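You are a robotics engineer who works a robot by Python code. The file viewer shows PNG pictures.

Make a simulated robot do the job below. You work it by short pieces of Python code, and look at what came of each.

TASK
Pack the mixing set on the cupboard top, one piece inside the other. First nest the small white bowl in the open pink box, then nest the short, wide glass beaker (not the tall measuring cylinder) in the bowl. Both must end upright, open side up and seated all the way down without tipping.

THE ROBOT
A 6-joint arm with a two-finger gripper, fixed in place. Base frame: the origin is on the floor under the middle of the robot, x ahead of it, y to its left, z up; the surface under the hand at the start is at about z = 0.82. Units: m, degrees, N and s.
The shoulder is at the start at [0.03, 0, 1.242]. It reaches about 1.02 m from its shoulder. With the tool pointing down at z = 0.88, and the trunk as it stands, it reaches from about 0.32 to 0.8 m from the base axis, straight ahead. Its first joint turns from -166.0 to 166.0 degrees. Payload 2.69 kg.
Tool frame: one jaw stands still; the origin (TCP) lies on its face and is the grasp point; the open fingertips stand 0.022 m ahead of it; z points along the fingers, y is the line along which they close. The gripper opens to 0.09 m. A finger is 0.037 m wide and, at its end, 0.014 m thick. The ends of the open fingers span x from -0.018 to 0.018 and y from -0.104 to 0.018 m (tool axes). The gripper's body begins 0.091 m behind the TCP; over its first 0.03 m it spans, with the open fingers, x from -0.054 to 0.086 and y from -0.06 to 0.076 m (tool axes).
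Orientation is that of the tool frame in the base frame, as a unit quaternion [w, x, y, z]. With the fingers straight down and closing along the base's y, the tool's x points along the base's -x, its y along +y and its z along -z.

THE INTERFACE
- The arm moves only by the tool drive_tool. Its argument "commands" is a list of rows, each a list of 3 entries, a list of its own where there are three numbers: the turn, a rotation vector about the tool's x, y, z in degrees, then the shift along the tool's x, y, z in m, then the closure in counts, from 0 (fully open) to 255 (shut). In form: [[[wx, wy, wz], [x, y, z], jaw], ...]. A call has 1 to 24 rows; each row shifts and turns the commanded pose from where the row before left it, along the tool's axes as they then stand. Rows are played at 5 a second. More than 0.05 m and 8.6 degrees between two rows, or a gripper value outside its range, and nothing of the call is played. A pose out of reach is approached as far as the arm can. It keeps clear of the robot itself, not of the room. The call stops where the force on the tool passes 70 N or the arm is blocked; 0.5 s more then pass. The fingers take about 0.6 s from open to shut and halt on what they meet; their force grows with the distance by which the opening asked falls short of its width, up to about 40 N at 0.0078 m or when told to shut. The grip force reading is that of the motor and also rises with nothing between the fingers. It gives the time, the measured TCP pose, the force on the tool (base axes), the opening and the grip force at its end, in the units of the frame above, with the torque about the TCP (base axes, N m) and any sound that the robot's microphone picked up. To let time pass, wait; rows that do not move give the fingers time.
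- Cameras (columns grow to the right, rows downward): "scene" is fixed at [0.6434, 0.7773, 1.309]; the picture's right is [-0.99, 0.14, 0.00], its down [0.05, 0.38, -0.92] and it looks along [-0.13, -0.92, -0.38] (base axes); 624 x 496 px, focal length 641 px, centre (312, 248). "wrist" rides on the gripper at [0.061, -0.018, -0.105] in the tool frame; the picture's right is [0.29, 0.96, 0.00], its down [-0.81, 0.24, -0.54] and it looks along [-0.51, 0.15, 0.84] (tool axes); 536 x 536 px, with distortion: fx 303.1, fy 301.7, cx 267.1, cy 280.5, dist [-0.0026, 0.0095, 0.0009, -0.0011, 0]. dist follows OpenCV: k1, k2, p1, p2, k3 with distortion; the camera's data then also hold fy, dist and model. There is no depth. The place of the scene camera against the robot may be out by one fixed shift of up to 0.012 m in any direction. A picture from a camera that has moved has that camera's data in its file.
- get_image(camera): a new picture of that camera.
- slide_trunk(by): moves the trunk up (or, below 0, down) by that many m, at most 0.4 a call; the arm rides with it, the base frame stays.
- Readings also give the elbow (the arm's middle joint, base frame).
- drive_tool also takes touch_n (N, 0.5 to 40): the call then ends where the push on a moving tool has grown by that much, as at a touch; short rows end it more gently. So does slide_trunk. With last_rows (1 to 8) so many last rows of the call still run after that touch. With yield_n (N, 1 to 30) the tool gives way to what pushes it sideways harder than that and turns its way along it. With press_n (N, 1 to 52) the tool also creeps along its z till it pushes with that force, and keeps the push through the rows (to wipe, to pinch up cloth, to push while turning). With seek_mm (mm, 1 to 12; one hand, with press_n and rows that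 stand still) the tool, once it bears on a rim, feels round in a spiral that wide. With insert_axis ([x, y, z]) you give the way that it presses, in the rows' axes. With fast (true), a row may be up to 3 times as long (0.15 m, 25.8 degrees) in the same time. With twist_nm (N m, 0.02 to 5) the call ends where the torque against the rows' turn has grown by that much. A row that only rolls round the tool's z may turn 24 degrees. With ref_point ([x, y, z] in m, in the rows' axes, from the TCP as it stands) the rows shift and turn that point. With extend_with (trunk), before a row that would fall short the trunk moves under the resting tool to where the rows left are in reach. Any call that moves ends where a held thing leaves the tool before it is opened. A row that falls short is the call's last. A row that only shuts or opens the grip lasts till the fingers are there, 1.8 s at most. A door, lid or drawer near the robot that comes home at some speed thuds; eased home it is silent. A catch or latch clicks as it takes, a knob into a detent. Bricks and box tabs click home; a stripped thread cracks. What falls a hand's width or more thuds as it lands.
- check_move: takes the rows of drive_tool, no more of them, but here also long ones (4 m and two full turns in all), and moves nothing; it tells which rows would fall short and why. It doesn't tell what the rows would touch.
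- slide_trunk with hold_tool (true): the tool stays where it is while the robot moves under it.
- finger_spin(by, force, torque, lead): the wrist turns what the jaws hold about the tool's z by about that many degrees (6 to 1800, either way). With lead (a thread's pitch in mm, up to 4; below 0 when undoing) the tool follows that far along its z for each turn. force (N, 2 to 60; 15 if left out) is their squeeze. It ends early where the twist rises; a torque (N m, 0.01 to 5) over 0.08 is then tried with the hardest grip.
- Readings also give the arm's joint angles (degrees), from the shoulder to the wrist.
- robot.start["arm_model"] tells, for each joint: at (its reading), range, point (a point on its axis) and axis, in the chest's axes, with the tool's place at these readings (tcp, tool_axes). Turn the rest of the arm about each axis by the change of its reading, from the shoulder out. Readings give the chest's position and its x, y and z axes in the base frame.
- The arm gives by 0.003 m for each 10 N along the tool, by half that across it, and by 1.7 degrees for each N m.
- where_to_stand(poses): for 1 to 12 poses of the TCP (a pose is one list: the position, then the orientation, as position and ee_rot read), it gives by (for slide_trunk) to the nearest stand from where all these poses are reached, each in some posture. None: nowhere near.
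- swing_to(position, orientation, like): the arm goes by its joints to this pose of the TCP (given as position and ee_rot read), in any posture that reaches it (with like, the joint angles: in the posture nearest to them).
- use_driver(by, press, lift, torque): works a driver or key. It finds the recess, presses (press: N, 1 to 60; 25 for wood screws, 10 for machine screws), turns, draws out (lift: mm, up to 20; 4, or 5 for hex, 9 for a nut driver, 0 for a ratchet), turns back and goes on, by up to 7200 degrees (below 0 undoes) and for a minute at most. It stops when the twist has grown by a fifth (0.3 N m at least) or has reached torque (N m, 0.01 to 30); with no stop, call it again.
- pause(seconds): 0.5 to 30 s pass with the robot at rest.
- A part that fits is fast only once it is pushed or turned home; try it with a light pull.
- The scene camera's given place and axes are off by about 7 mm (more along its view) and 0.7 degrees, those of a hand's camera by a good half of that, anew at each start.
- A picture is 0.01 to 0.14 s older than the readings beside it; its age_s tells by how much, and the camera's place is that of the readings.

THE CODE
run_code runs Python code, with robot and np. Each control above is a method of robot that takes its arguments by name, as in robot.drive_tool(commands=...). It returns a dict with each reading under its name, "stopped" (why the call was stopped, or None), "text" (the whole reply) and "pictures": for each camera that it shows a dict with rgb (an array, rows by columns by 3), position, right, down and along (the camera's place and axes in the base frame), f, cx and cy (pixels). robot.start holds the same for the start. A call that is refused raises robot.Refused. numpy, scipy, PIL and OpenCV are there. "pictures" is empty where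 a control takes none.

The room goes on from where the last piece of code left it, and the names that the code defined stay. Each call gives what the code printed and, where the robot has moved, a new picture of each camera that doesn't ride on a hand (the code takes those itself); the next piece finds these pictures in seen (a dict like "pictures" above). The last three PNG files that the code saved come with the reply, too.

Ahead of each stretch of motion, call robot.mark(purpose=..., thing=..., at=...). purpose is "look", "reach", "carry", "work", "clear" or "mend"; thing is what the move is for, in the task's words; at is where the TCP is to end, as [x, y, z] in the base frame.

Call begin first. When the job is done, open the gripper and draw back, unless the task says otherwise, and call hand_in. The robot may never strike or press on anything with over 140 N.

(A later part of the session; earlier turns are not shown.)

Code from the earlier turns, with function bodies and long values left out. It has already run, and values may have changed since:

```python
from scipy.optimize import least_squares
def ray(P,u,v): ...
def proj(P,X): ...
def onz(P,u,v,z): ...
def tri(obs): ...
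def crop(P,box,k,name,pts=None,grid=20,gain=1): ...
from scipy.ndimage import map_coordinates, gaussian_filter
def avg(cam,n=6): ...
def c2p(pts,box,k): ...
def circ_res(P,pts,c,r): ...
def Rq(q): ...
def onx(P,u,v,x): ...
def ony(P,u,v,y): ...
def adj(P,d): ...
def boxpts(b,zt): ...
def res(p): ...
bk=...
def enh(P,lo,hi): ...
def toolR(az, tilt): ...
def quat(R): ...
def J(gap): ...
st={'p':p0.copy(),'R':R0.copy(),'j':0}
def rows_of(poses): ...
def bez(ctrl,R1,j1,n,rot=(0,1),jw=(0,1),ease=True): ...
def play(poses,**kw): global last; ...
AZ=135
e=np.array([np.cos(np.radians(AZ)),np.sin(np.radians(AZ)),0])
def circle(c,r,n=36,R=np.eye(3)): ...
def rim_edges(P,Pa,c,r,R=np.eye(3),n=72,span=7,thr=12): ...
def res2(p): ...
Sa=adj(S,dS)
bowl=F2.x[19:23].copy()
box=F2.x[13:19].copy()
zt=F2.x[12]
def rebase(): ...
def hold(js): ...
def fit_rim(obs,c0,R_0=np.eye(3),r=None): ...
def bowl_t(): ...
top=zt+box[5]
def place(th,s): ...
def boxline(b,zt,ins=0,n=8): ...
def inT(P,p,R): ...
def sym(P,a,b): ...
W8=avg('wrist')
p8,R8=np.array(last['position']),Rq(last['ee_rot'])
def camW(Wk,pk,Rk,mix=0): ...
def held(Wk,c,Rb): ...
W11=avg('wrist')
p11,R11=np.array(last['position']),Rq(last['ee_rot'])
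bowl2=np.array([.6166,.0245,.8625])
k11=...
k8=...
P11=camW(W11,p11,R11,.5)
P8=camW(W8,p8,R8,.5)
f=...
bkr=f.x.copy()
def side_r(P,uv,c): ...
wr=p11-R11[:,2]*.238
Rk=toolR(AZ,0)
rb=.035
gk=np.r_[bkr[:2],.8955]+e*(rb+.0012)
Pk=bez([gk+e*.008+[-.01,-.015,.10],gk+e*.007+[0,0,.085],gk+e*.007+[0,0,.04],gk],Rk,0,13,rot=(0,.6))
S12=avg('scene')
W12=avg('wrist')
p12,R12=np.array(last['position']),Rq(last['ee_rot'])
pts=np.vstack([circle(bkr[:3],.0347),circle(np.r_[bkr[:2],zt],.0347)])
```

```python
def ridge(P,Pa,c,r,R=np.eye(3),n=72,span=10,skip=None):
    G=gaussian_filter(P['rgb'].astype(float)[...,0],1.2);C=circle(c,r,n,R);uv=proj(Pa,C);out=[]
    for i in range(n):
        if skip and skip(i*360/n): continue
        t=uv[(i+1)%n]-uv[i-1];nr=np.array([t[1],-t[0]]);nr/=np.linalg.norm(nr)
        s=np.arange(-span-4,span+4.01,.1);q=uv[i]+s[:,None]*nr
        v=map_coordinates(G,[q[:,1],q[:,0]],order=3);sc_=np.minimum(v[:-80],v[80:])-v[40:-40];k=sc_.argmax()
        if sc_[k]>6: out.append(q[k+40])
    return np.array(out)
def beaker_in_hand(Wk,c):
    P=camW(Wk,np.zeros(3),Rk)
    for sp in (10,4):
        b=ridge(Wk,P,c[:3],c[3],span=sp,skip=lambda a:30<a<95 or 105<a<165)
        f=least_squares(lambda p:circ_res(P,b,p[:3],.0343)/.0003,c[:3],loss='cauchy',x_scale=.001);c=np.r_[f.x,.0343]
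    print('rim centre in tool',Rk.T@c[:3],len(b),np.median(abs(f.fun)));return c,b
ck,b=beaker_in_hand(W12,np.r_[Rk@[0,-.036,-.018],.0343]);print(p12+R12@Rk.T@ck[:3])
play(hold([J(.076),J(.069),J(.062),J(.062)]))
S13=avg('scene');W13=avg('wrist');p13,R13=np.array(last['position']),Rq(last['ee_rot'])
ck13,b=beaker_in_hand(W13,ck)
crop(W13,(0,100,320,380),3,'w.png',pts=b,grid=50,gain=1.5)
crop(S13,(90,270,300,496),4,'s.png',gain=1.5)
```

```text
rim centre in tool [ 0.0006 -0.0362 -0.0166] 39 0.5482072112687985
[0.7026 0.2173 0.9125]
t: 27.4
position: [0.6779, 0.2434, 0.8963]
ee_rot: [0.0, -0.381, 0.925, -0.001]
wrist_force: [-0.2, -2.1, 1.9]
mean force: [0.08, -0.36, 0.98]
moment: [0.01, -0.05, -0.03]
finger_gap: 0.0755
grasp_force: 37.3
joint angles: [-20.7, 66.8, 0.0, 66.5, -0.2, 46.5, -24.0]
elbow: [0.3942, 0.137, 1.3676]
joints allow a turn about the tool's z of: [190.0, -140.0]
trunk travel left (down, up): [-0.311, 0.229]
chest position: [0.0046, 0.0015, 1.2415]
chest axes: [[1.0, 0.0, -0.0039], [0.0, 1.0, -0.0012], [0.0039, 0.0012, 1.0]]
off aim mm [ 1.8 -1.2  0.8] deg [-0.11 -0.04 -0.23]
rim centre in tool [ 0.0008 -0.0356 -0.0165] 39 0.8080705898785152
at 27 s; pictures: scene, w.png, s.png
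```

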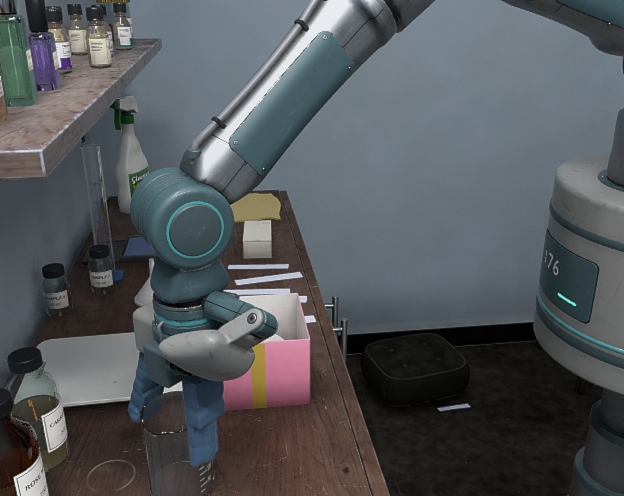

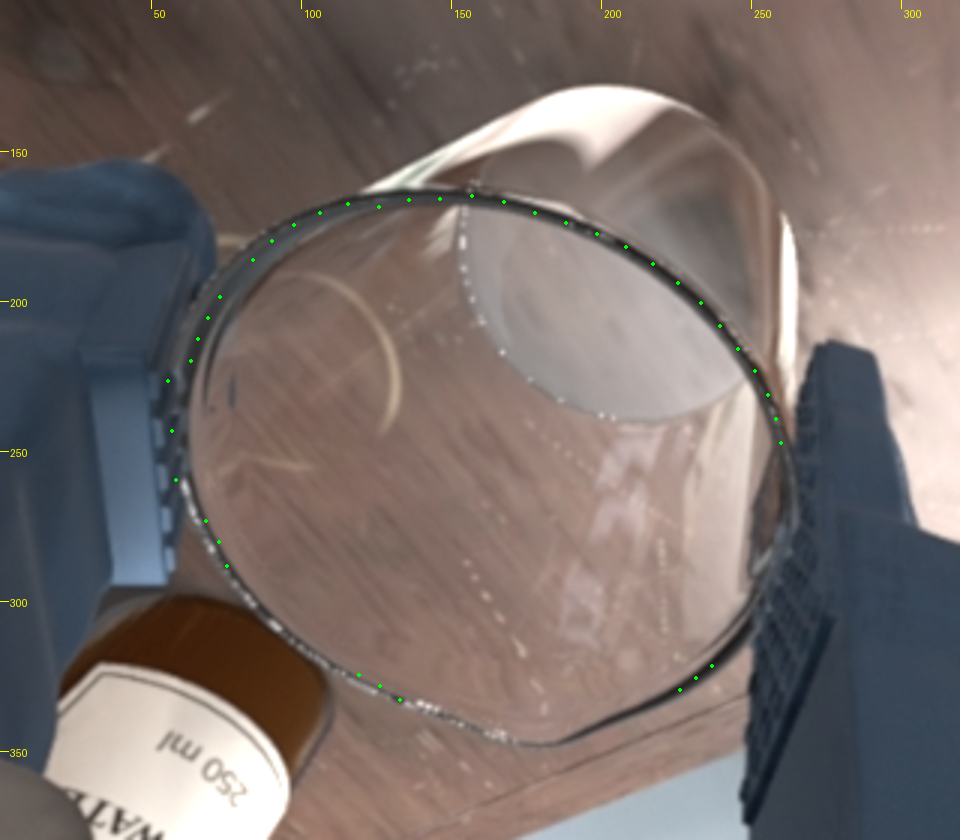

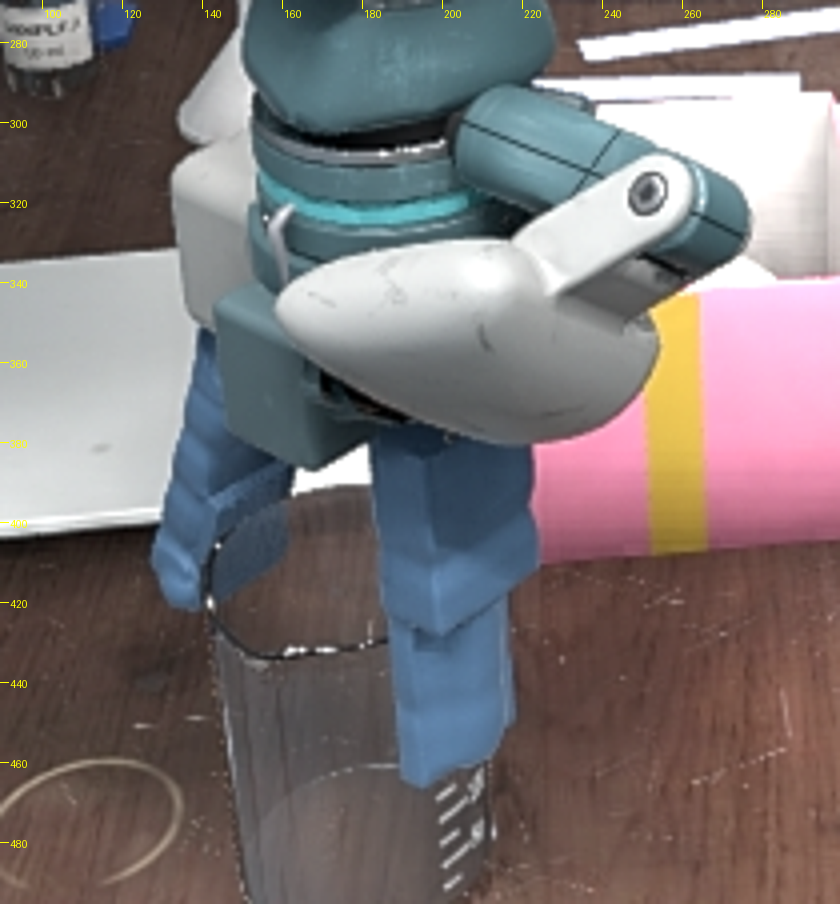

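```python
ST=inT(Sa,p13,R13)
for pt in [(152,555),(160,595),(185,609),(165,490),(180,420)]: print(np.round(onx(ST,*c2p([pt],(90,270),4)[0],-.016)*1000,1))
jk=J(.062);rebase()
k_t=Rk.T@ck13[:3]
pk=np.r_[(bowl2-Rk@k_t)[:2],.910];print(pk)
robot.mark(purpose='carry',thing='short, wide glass beaker',at=pk.tolist())
play(bez([st['p']+[0,0,.015]],Rk,jk,3))
W14=avg('wrist',3);ck14,b=beaker_in_hand(W14,ck13)
ok=not last['stopped'] and abs(last['finger_gap']-.0755)<.0015 and np.linalg.norm(ck14-ck13)<.002;print(ok)
if ok:
    ab=np.r_[pk[:2],1.0]
    Pc=bez([st['p']+[-.003,0,.10],st['p']+[-.02,-.02,.15],ab+[0,0,.05],ab],Rk,jk,16)
    for q,Q,j in Pc:
        B=circle(q+Q@(k_t+[0,0,.094]),.035);d=np.maximum(np.c_[abs(B[:,:2]-box[:2])-.065,B[:,2]-top],0);print(q,round(np.linalg.norm(d,axis=1).min()*1000))
    play(Pc)
S15=avg('scene');W15=avg('wrist');p15,R15=np.array(last['position']),Rq(last['ee_rot'])
ck15,b=beaker_in_hand(W15,ck13)
pts=np.vstack([circle(bowl2,bowl[3]),circle(p15+R15@k_t,.0345),circle(p15+R15@(k_t+[0,0,.094]),.0345)])
crop(W15,(0,0,536,536),2,'w.png',pts=proj(camW(W15,p15,R15),pts),grid=50,gain=1.1)
crop(S15,(170,190,350,420),5,'s.png',gain=1.1,pts=proj(Sa,pts))
```

```text
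[-16.  -93.3  -3.8]
[-16.  -92.1   8.6]
[-16.  -81.6   8.4]
[-16.  -83.8 -28.6]
[-16.  -73.5 -54.3]
[0.592  0.0502 0.91  ]
t: 28.4
position: [0.6777, 0.2444, 0.9109]
ee_rot: [0.002, -0.38, 0.925, 0.003]
wrist_force: [0.0, 0.3, -1.2]
moment: [0.03, 0.04, 0.01]
finger_gap: 0.0755
grasp_force: 37.7
joint angles: [-20.6, 65.1, 0.0, 67.5, 0.4, 47.1, -24.5]
elbow: [0.3888, 0.1343, 1.378]
joints allow a turn about the tool's z of: [190.0, -140.0]
trunk travel left (down, up): [-0.311, 0.229]
chest position: [0.0048, 0.0017, 1.2415]
chest axes: [[1.0, 0.0, -0.004], [0.0, 1.0, -0.0014], [0.004, 0.0014, 1.0]]
off aim mm [-0.2  1.  -0.4] deg [ 0.41 -0.08 -0.33]
rim centre in tool [ 0.0007 -0.0355 -0.0161] 36 0.7280385551581421
True
[0.6776 0.2434 0.9187] 89
[0.6771 0.243  0.9308] 89
[0.6759 0.2419 0.947 ] 87
[0.6736 0.2387 0.9662] 84
[0.6694 0.2319 0.9869] 76
[0.6628 0.2193 1.0066] 64
[0.6541 0.2008 1.0219] 52
[0.6441 0.1785 1.0319] 44
[0.6339 0.1548 1.037 ] 44
[0.6241 0.1311 1.0383] 45
[0.6149 0.1086 1.0364] 43
[0.6068 0.0883 1.0321] 39
[0.6001 0.0712 1.0254] 32
[0.5951 0.0585 1.0168] 24
[0.5925 0.0516 1.0072] 14
[0.592  0.0502 1.    ] 7
t: 32.7
position: [0.5896, 0.0501, 0.9991]
ee_rot: [0.002, -0.38, 0.925, 0.003]
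wrist_force: [0.1, -0.2, 0.0]
moment: [-0.02, 0.04, 0.0]
finger_gap: 0.0755
grasp_force: 36.9
joint angles: [-5.0, 42.3, 0.0, 100.9, 0.6, 36.6, -40.3]
elbow: [0.3323, 0.0254, 1.5159]
joints allow a turn about the tool's z of: [210.0, -130.0]
trunk travel left (down, up): [-0.311, 0.229]
chest position: [0.0052, 0.0013, 1.2417]
chest axes: [[1.0, 0.0, -0.0035], [0.0, 1.0, -0.0003], [0.0035, 0.0003, 1.0]]
off aim mm [-2.4 -0.1 -0.9] deg [ 0.41 -0.08 -0.33]
rim centre in tool [ 0.0006 -0.0357 -0.0156] 35 0.5841031015092295
at 33 s; pictures: scene, w.png, s.png
```

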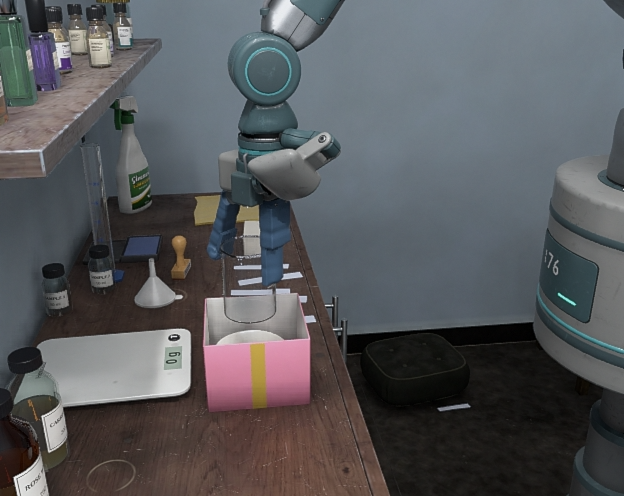

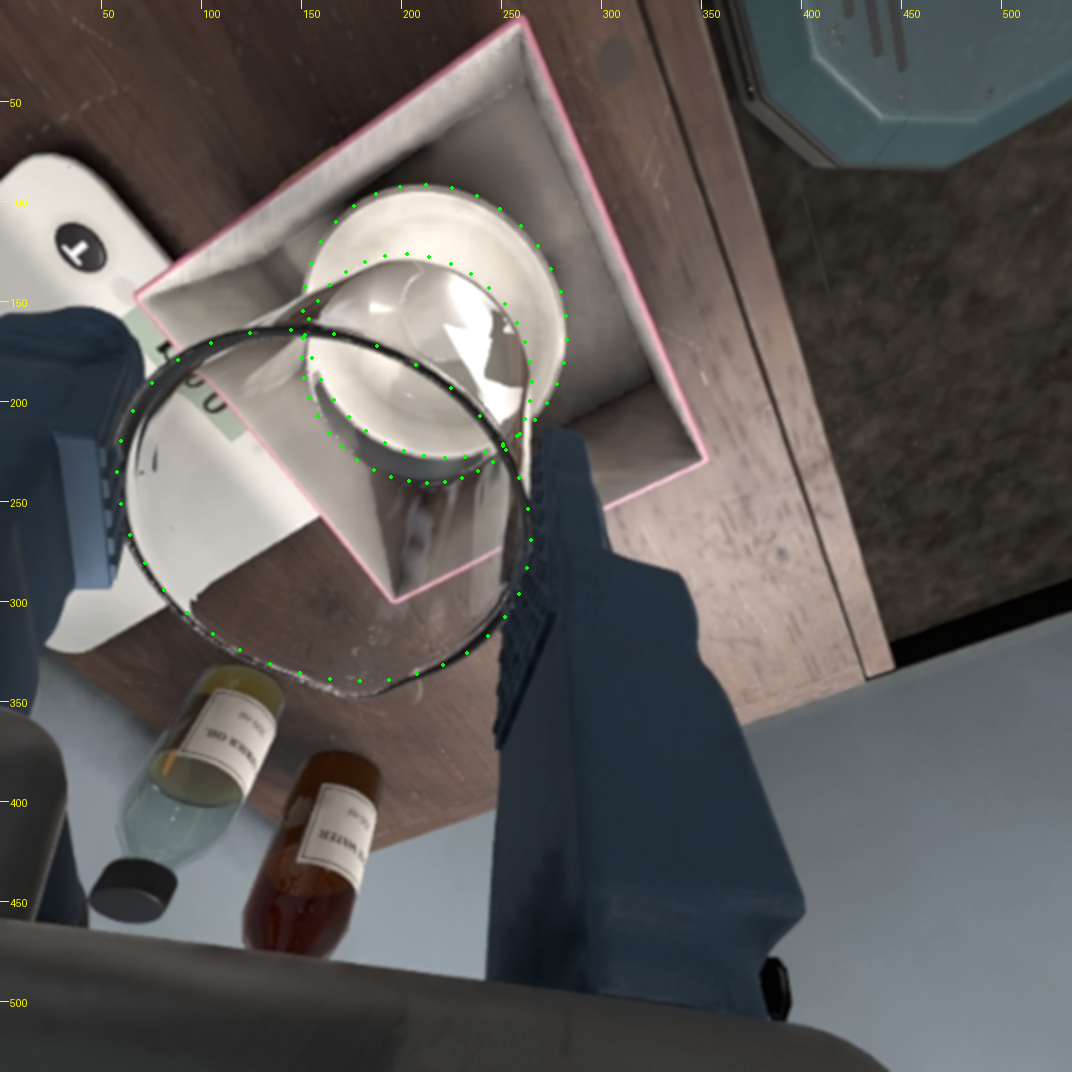

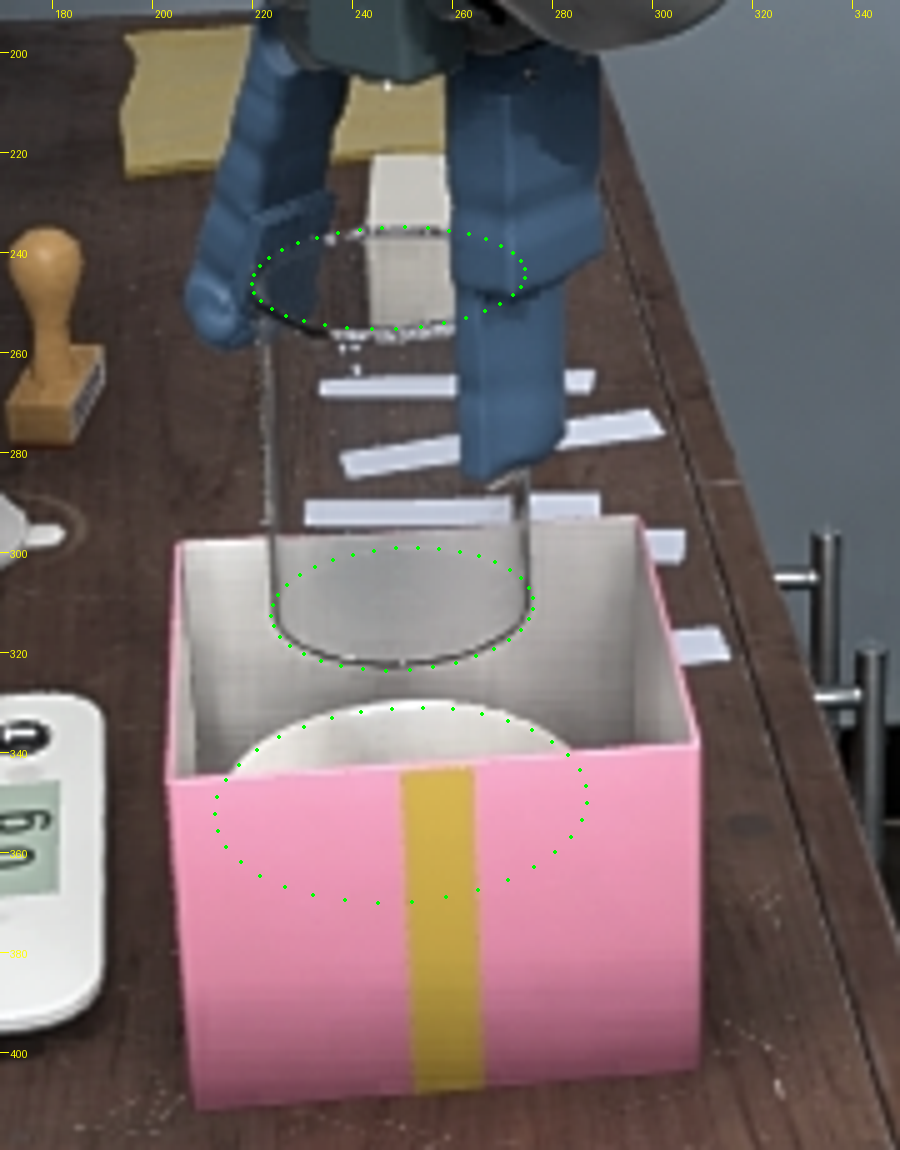

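```python
rebase()
play(bez([np.r_[pk[:2]+[-.0005,0],.924]],Rk,jk,7))
S16=avg('scene');W16=avg('wrist');p16,R16=np.array(last['position']),Rq(last['ee_rot'])
ck16,b=beaker_in_hand(W16,ck13)
P=camW(W16,p16,R16)
pts=np.vstack([circle(bowl2,bowl[3]),circle(p16+R16@(k_t+[0,0,.094]),.034)])
crop(W16,(110,70,330,290),5,'w.png',pts=proj(P,pts),grid=20,gain=1.1)
crop(W16,(0,0,536,536),2,'w2.png',gain=1.1,grid=50)
crop(S16,(170,240,350,420),5,'s.png',gain=1.1)
```

```text
t: 34.6
position: [0.5919, 0.0519, 0.9238]
ee_rot: [0.001, -0.384, 0.923, -0.001]
wrist_force: [-0.4, -0.3, -0.8]
moment: [0.01, 0.0, 0.02]
finger_gap: 0.0755
grasp_force: 37.3
joint angles: [-5.3, 50.6, 0.0, 99.5, -0.4, 29.6, -39.7]
elbow: [0.3661, 0.0318, 1.4696]
joints allow a turn about the tool's z of: [210.0, -130.0]
trunk travel left (down, up): [-0.311, 0.229]
chest position: [0.0056, 0.0013, 1.2417]
chest axes: [[1.0, 0.0, -0.0038], [0.0, 1.0, -0.0003], [0.0038, 0.0003, 1.0]]
off aim mm [ 0.4  1.7 -0.2] deg [-0.06 -0.15  0.18]
rim centre in tool [ 0.0012 -0.0356 -0.0174] 44 0.8750399027608717
at 35 s; pictures: scene, w.png, w2.png, s.png
```

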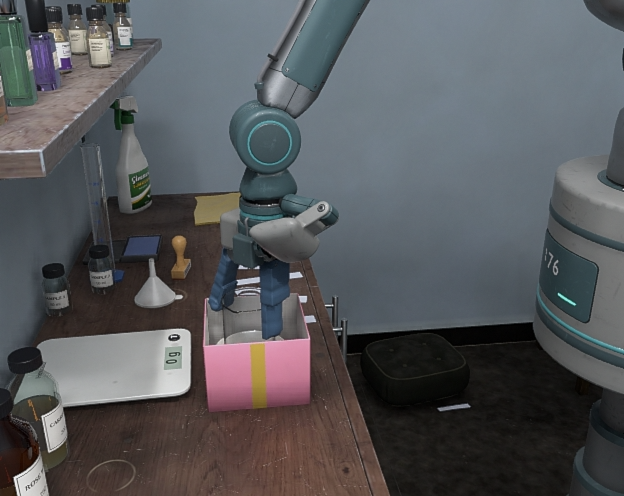

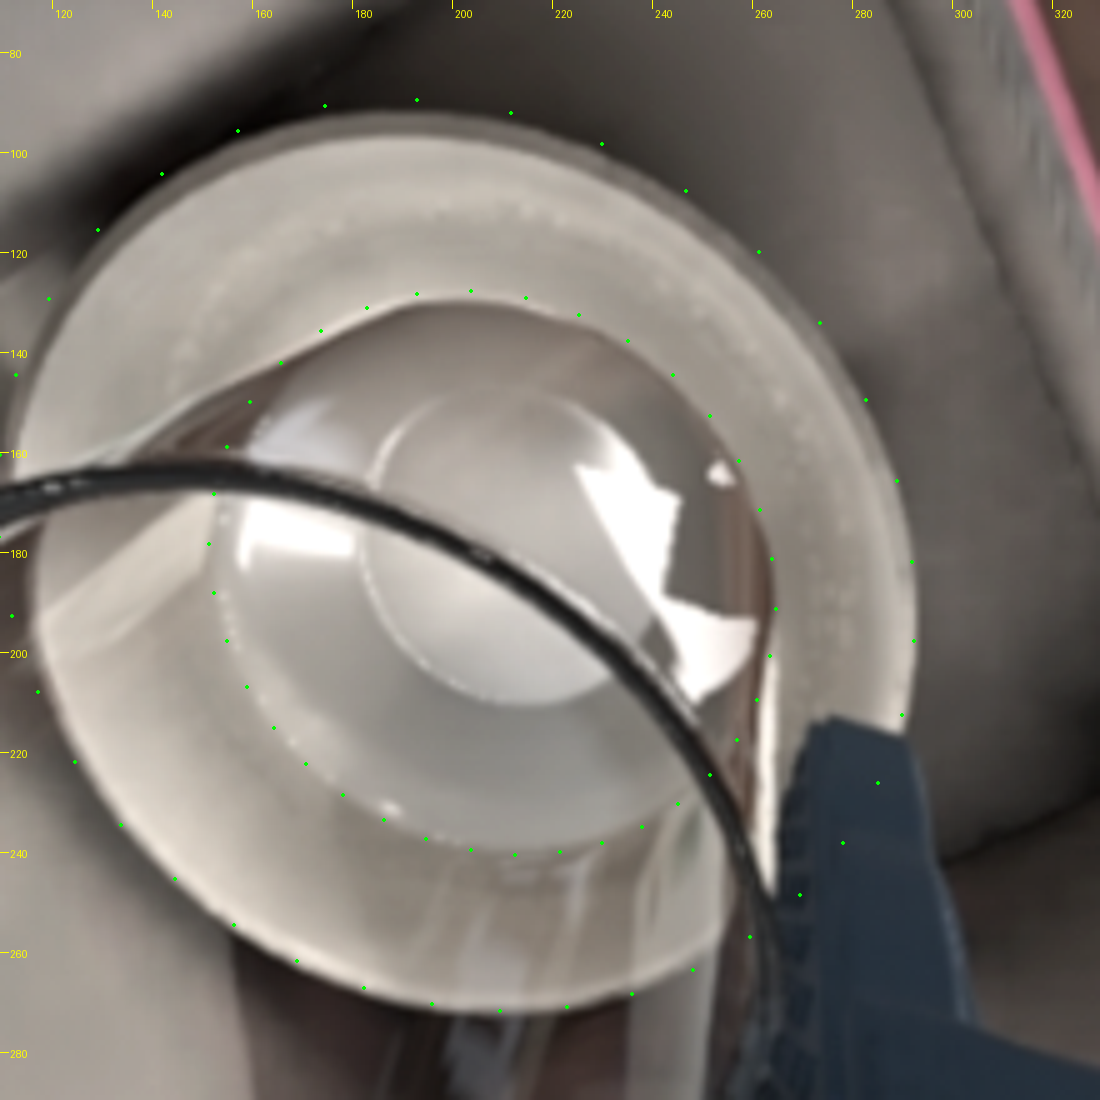

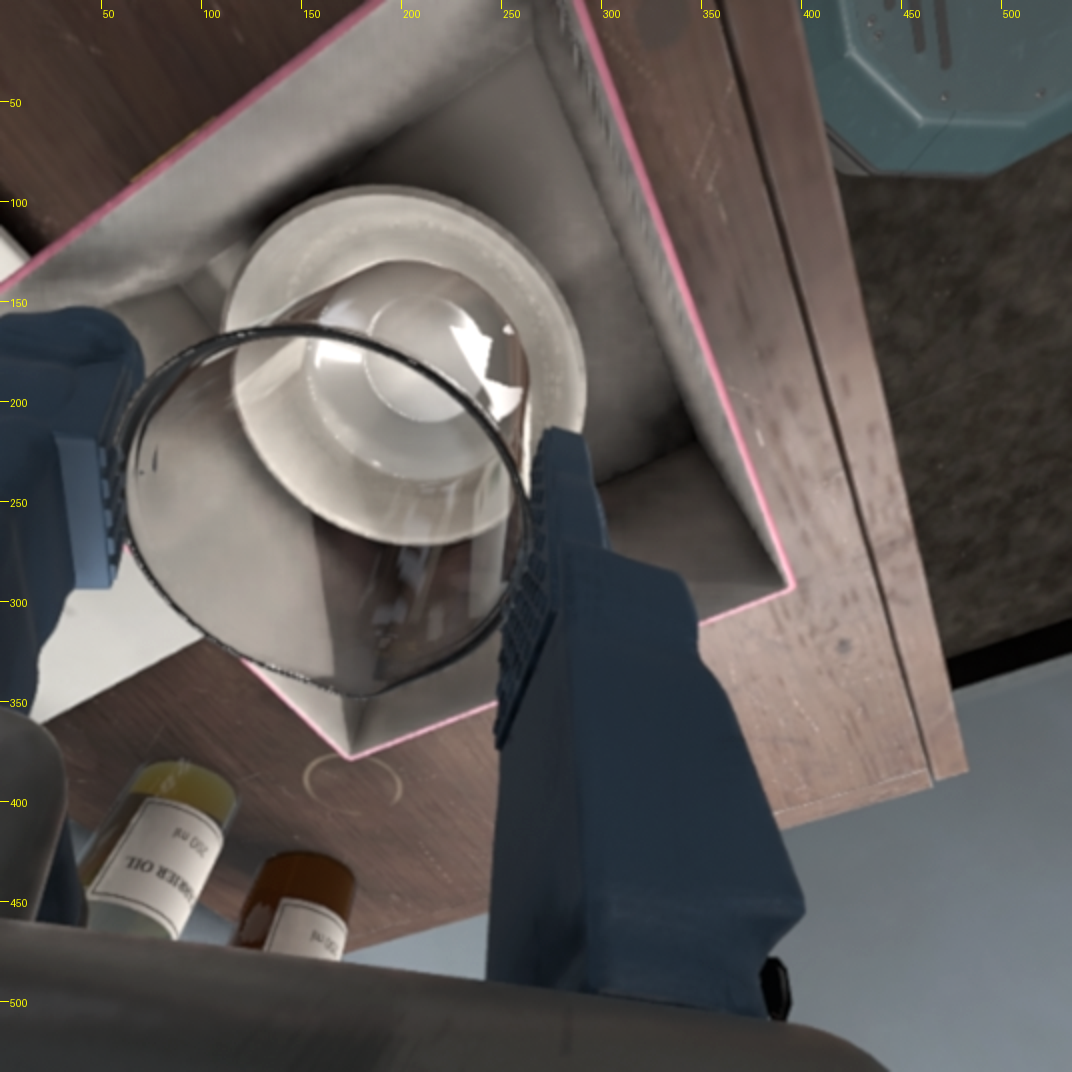

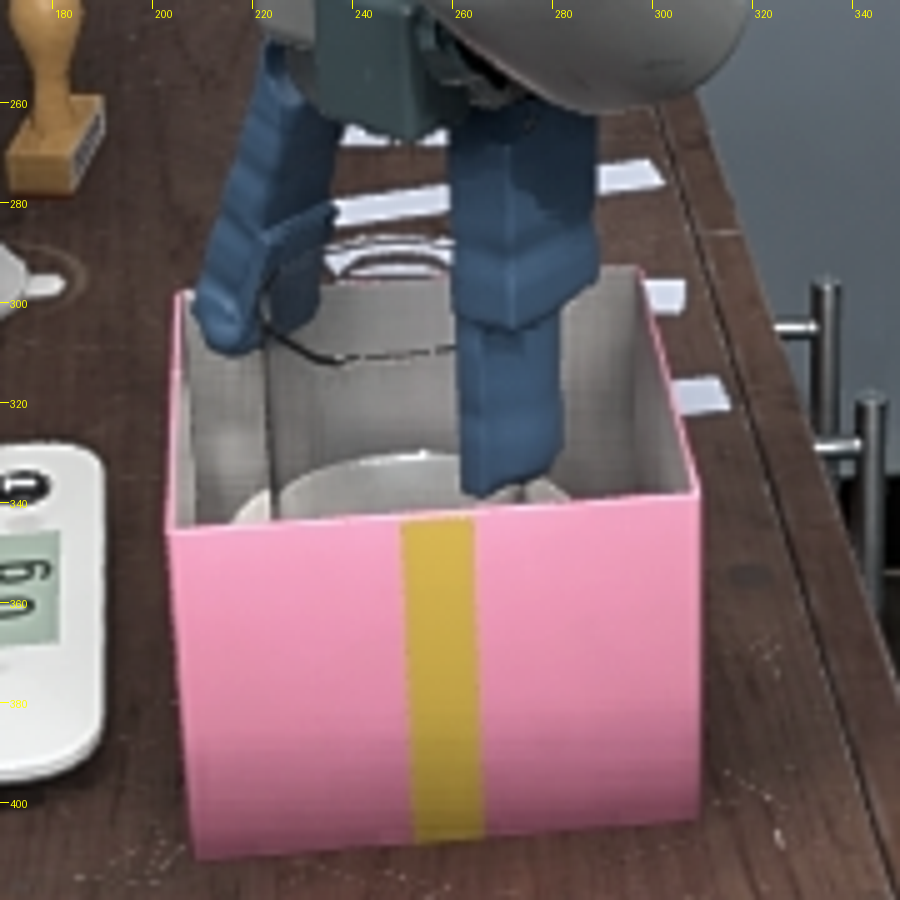

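```python
br=c2p([(18,440),(45,345),(95,265),(160,200),(235,147),(320,119),(410,111),(510,123),(600,154),(682,199),(754,258),(816,327),(864,401),(898,481),(916,562),(918,641),(908,712)],(110,70),5)
bf=c2p([(360,550),(370,595),(395,637),(425,667),(470,694),(525,705),(575,699),(610,680)],(110,70),5)
kb=c2p([(420,303),(470,299),(525,305),(577,321),(625,346),(670,378),(708,418),(738,461),(760,509),(772,559)],(110,70),5)
ki=c2p([(222,520),(222,595),(240,645),(268,700),(292,738),(325,765),(390,808),(450,835),(520,845),(590,838)],(110,70),5)
f=least_squares(lambda p:np.r_[circ_res(P,br,p[:3],.0503),circ_res(P,bf,p[:3]-[0,0,.0343],.0199)],bowl2);print('bowl',f.x,np.round(f.fun*1000,1));cb=f.x
f=least_squares(lambda p:circ_res(P,br,np.r_[p[:2],cb[2]],.0503),bowl2[:2]);print('rim only',f.x)
f=least_squares(lambda p:circ_res(P,bf,np.r_[p[:2],cb[2]-.0343],.0199),bowl2[:2]);print('floor only',f.x)
kc=p16+R16@(k_t+[0,0,.094]);print('beaker foot, model',kc)
f=least_squares(lambda p:np.r_[circ_res(P,kb,np.r_[p[:2],kc[2]+.001],p[2]),circ_res(P,ki,np.r_[p[:2],kc[2]+.003],p[2]-.0018)],[.616,.025,.034]);print('beaker foot, seen',f.x,np.round(f.fun*1000,1));kf=f.x
P15=camW(W15,p15,R15)
b15=rim_edges(W15,P15,bowl2,bowl[3],span=4,thr=8);b15=b15[(b15[:,1]<140)|((b15[:,0]>272)&(b15[:,1]<205))|((b15[:,1]>200)&(b15[:,0]<240))]
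print(least_squares(lambda p:circ_res(P15,b15,p[:3],.0503)/.0004,bowl2,loss='cauchy',x_scale=.001).x)
```

```text
bowl [0.6168 0.0259 0.8628] [-0.7 -0.4 -0.4 -0.3  0.3  0.4  0.4  0.3  0.2  0.1 -0.1 -0.1  0.   0.1  0.1 -0.  -0.1  0.5  0.5  0.3  0.1  0.1 -0.   0.1 -0.1]
rim only [0.6167 0.0259]
floor only [0.6172 0.0257]
beaker foot, model [0.6168 0.0262 0.8464]
beaker foot, seen [0.6164 0.0261 0.0333] [-0.4 -0.3 -0.3 -0.2 -0.2 -0.   0.1  0.3  0.4  0.3  0.5  0.7  0.1 -0.1  0.3 -0.4 -0.8 -0.2 -0.1  0.3]
[0.6172 0.0243 0.863 ]
at 35 s; pictures: none, as the robot has not moved
```

```python
rebase();dz=np.cumsum([4,3.5,2.5,1.5,1.5,1.5,1.5,1.5,1.5,1.5,1.5])/1000
Pd=[(np.r_[p16[:2]+np.array([.0001,-.0002])*min(1,d/.01),p16[2]-d],R16,jk) for d in dz]
play(Pd,touch_n=4.0)
S17=avg('scene');W17=avg('wrist');p17,R17=np.array(last['position']),Rq(last['ee_rot'])
ck17,b=beaker_in_hand(W17,ck13)
P=camW(W17,p17,R17);print('foot',p17+R17@(k_t+[0,0,.094]))
pts=np.vstack([circle(cb,bowl[3]),circle(cb-[0,0,.0343],.0199,18),circle(p17+R17@(k_t+[0,0,.094]),.034)])
crop(W17,(100,70,320,290),5,'w.png',pts=proj(P,pts),grid=20,gain=1.1)
crop(W17,(0,0,536,536),2,'w2.png',gain=1.1,grid=50)
crop(S17,(170,240,350,420),5,'s.png',gain=1.1,pts=proj(Sa,boxline(box,zt)))
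```

```text
t: 36.0
position: [0.5927, 0.0527, 0.9157]
ee_rot: [0.001, -0.384, 0.923, -0.002]
wrist_force: [0.3, -0.8, 0.3]
moment: [-0.05, -0.02, -0.05]
finger_gap: 0.0755
grasp_force: 36.9
joint angles: [-5.4, 51.7, 0.0, 99.0, -0.6, 29.0, -39.3]
elbow: [0.3697, 0.032, 1.4626]
joints allow a turn about the tool's z of: [210.0, -130.0]
trunk travel left (down, up): [-0.311, 0.229]
chest position: [0.0052, 0.0012, 1.2417]
chest axes: [[1.0, 0.0, -0.0035], [0.0, 1.0, -0.0002], [0.0035, 0.0002, 1.0]]
stopped in row 5: the force on the tool changed by as much as was asked; the commanded pose now lies on the row's line, as far along as the tool got
off aim mm [ 0.7  1.  13.9] deg [-0.11 -0.04 -0.  ]
rim centre in tool [ 0.0012 -0.0355 -0.0176] 46 0.6863115665629513
foot [0.6177 0.0268 0.8383]
at 36 s; pictures: scene, w.png, w2.png, s.png
```

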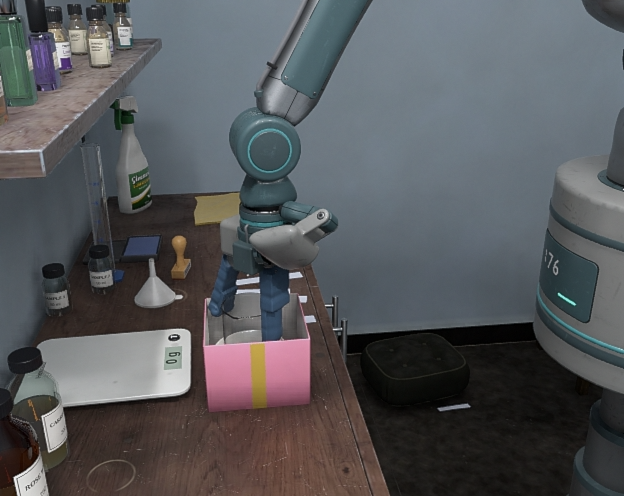

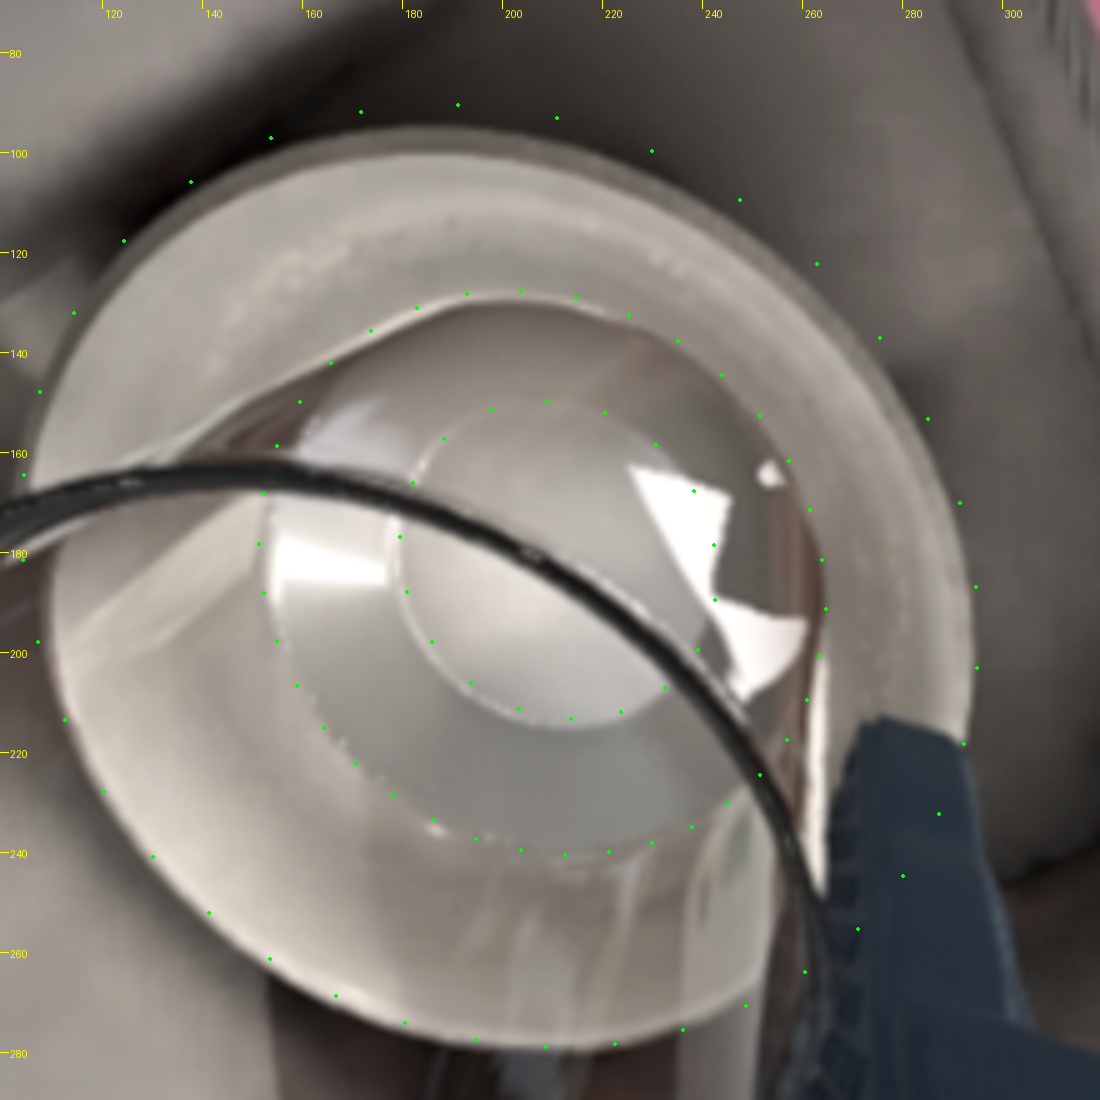

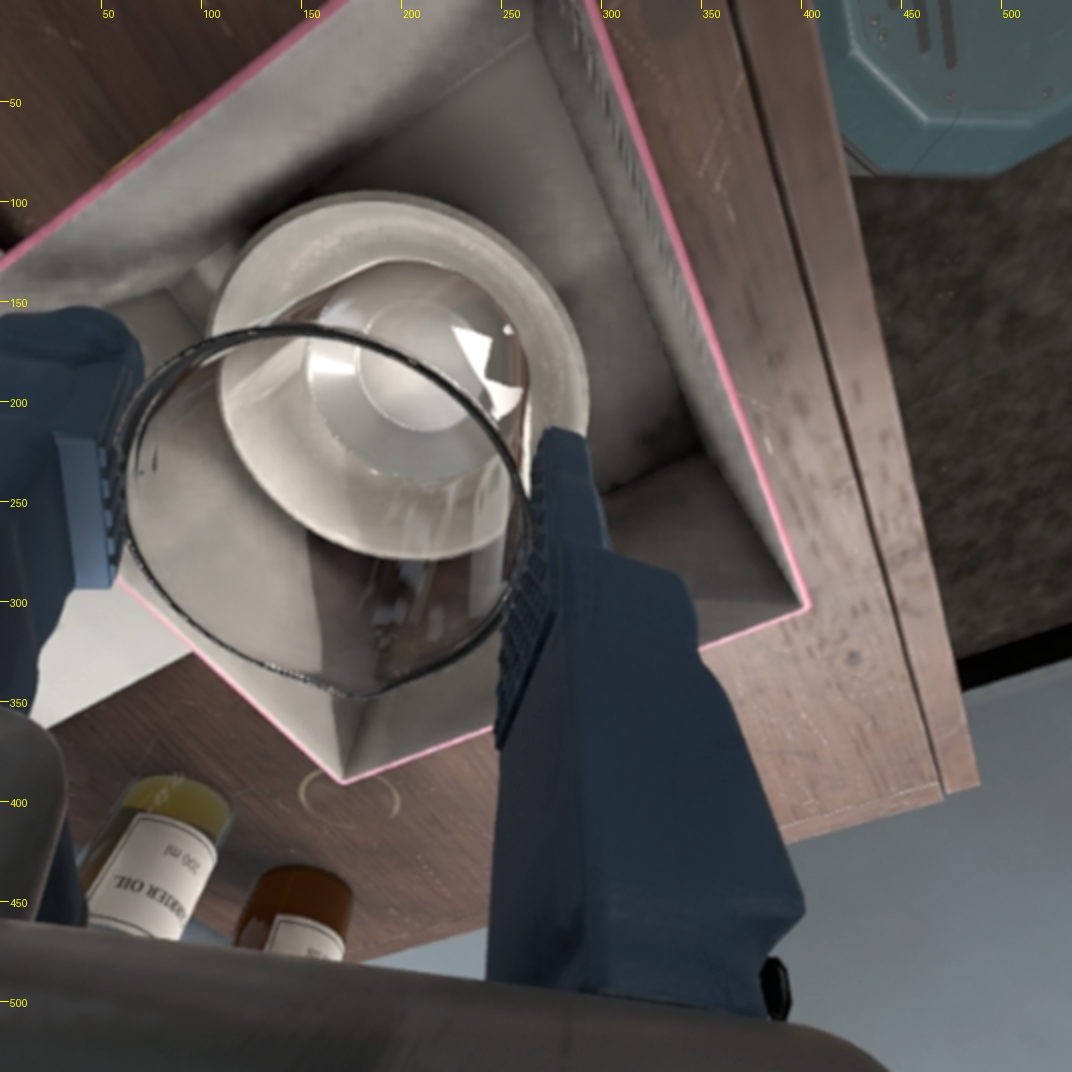

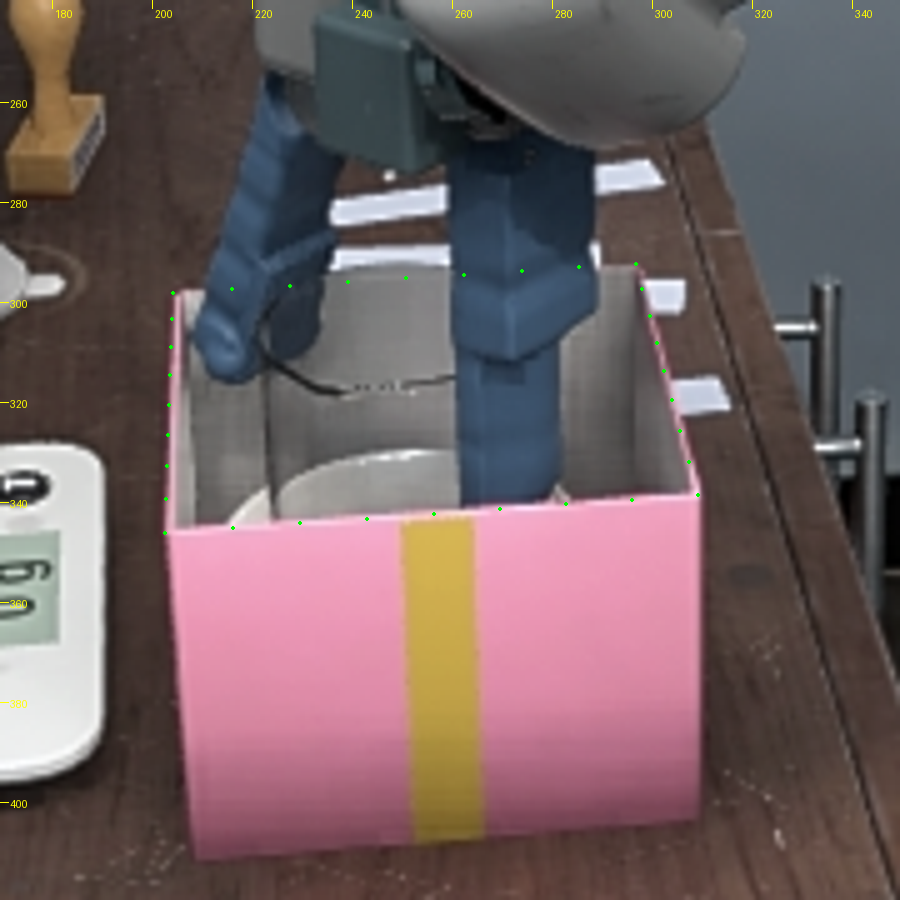

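```python
def bowl_fit(Wk,Pk,c0,show=None):
    c,Rb=c0.copy(),np.eye(3)
    for sp in (4,2.5):
        b=rim_edges(Wk,Pk,c,bowl[3],Rb,n=120,span=sp,thr=4)
        b=b[(b[:,1]<160)|((b[:,0]>275)&(b[:,1]<212))|((b[:,1]>225)&(b[:,0]<235))]
        c,Rb,md=fit_rim([(Pk,b,.0003)],c,Rb)
    print(c,Rb[:,2],md,len(b))
    if show: crop(Wk,(100,70,320,290),4,show,pts=b)
    return c,Rb
bowl_fit(W16,camW(W16,p16,R16),cb,'a.png');c17,Rb17=bowl_fit(W17,camW(W17,p17,R17),cb+[.001,.001,0],'b.png')
d=np.dstack([S16['rgb'][...,1],S17['rgb'][...,1],S17['rgb'][...,1]]);crop({'rgb':d},(195,280,320,360),8,'c.png')
print([ (r['wrist_force'] if 'wrist_force' in r else None) for r in [robot.get_image(camera='wrist') for _ in range(3)]])
```

```text
[0.617  0.0262 0.859 ] [-0.0535 -0.0062  0.9985] 0.5335003389858248 82
[0.6183 0.0276 0.8599] [-0.0351  0.007   0.9994] 0.5729334852581809 78
[None, None, None]
at 36 s; pictures: a.png, b.png, c.png
```

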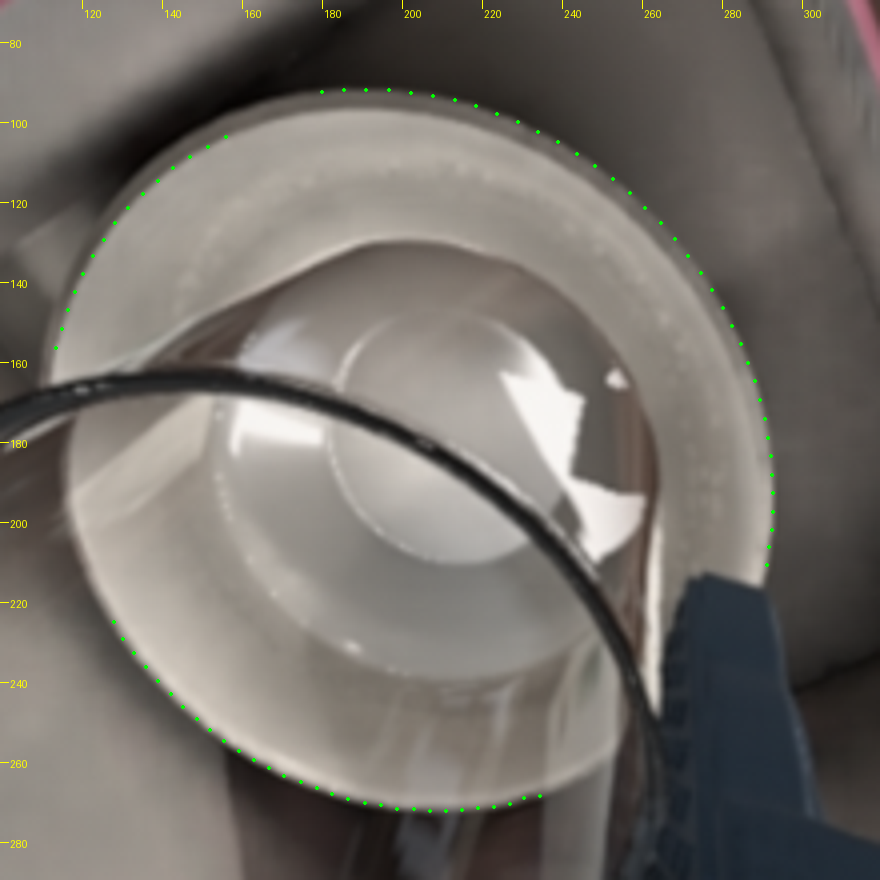

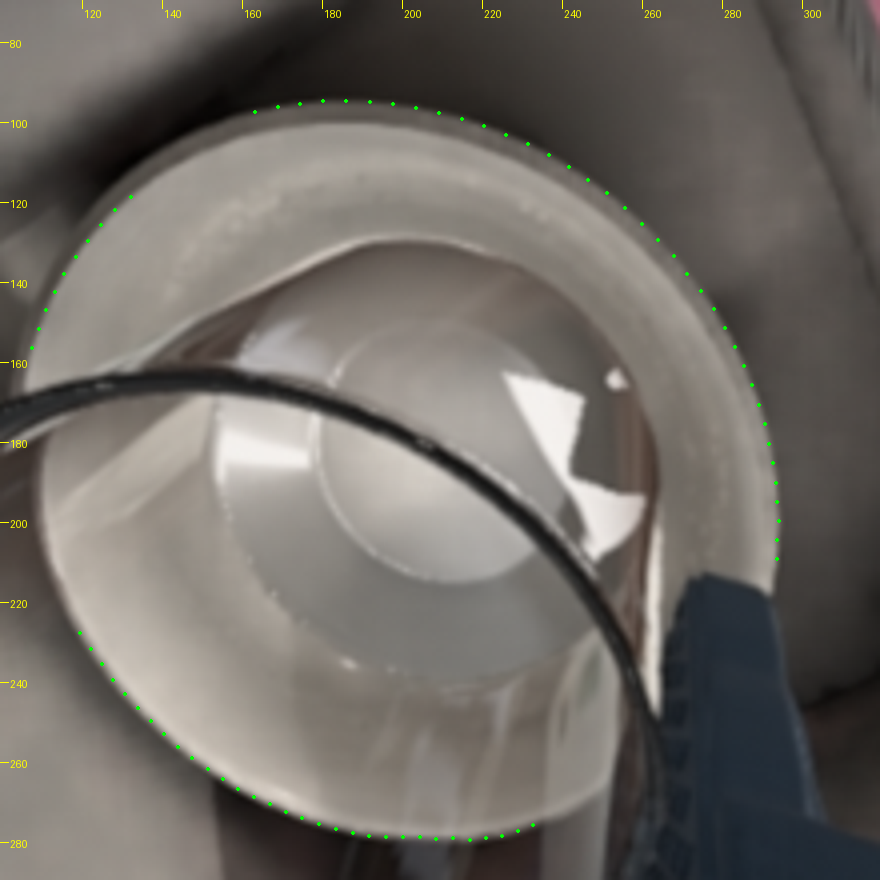

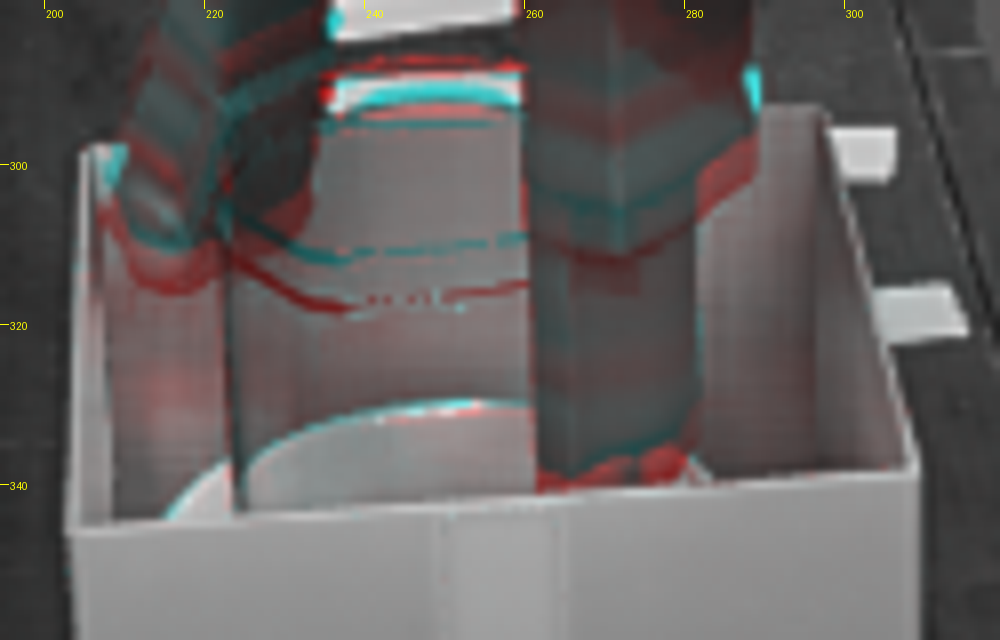

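```python
rebase();tg=p17+[-.0011,-.001,-.0012]
robot.mark(purpose='work',thing='short, wide glass beaker',at=tg.tolist())
play([(p17+[-.0007,-.0006,-.0003],R17,jk),(tg,R17,jk),(tg,R17,jk),(tg,R17,jk)])
S18=avg('scene');W18=avg('wrist');p18,R18=np.array(last['position']),Rq(last['ee_rot'])
print('foot',p18+R18@(k_t+[0,0,.094]))
c18,Rb18=bowl_fit(W18,camW(W18,p18,R18),cb,'b.png')
d=np.dstack([S16['rgb'][...,1],S18['rgb'][...,1],S18['rgb'][...,1]]);crop({'rgb':d},(195,280,320,360),8,'c.png')
```

```text
t: 36.9
position: [0.5917, 0.0494, 0.9155]
ee_rot: [0.001, -0.384, 0.923, -0.002]
wrist_force: [-0.2, -0.9, 2.1]
mean force: [-0.33, -0.36, 2.28]
moment: [-0.03, -0.07, 0.0]
finger_gap: 0.0755
grasp_force: 37.4
joint angles: [-5.3, 51.6, 0.0, 99.2, -0.7, 28.8, -39.4]
elbow: [0.3697, 0.032, 1.4626]
joints allow a turn about the tool's z of: [210.0, -130.0]
trunk travel left (down, up): [-0.311, 0.229]
chest position: [0.0052, 0.0012, 1.2418]
chest axes: [[1.0, 0.0, -0.0035], [0.0, 1.0, -0.0002], [0.0035, 0.0002, 1.0]]
off aim mm [ 0.1 -2.3  1. ] deg [0. 0. 0.]
foot [0.6167 0.0235 0.8381]
[0.6177 0.0254 0.8601] [-0.0489  0.0167  0.9987] 0.543257428814147 78
at 37 s; pictures: scene, b.png, c.png
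```

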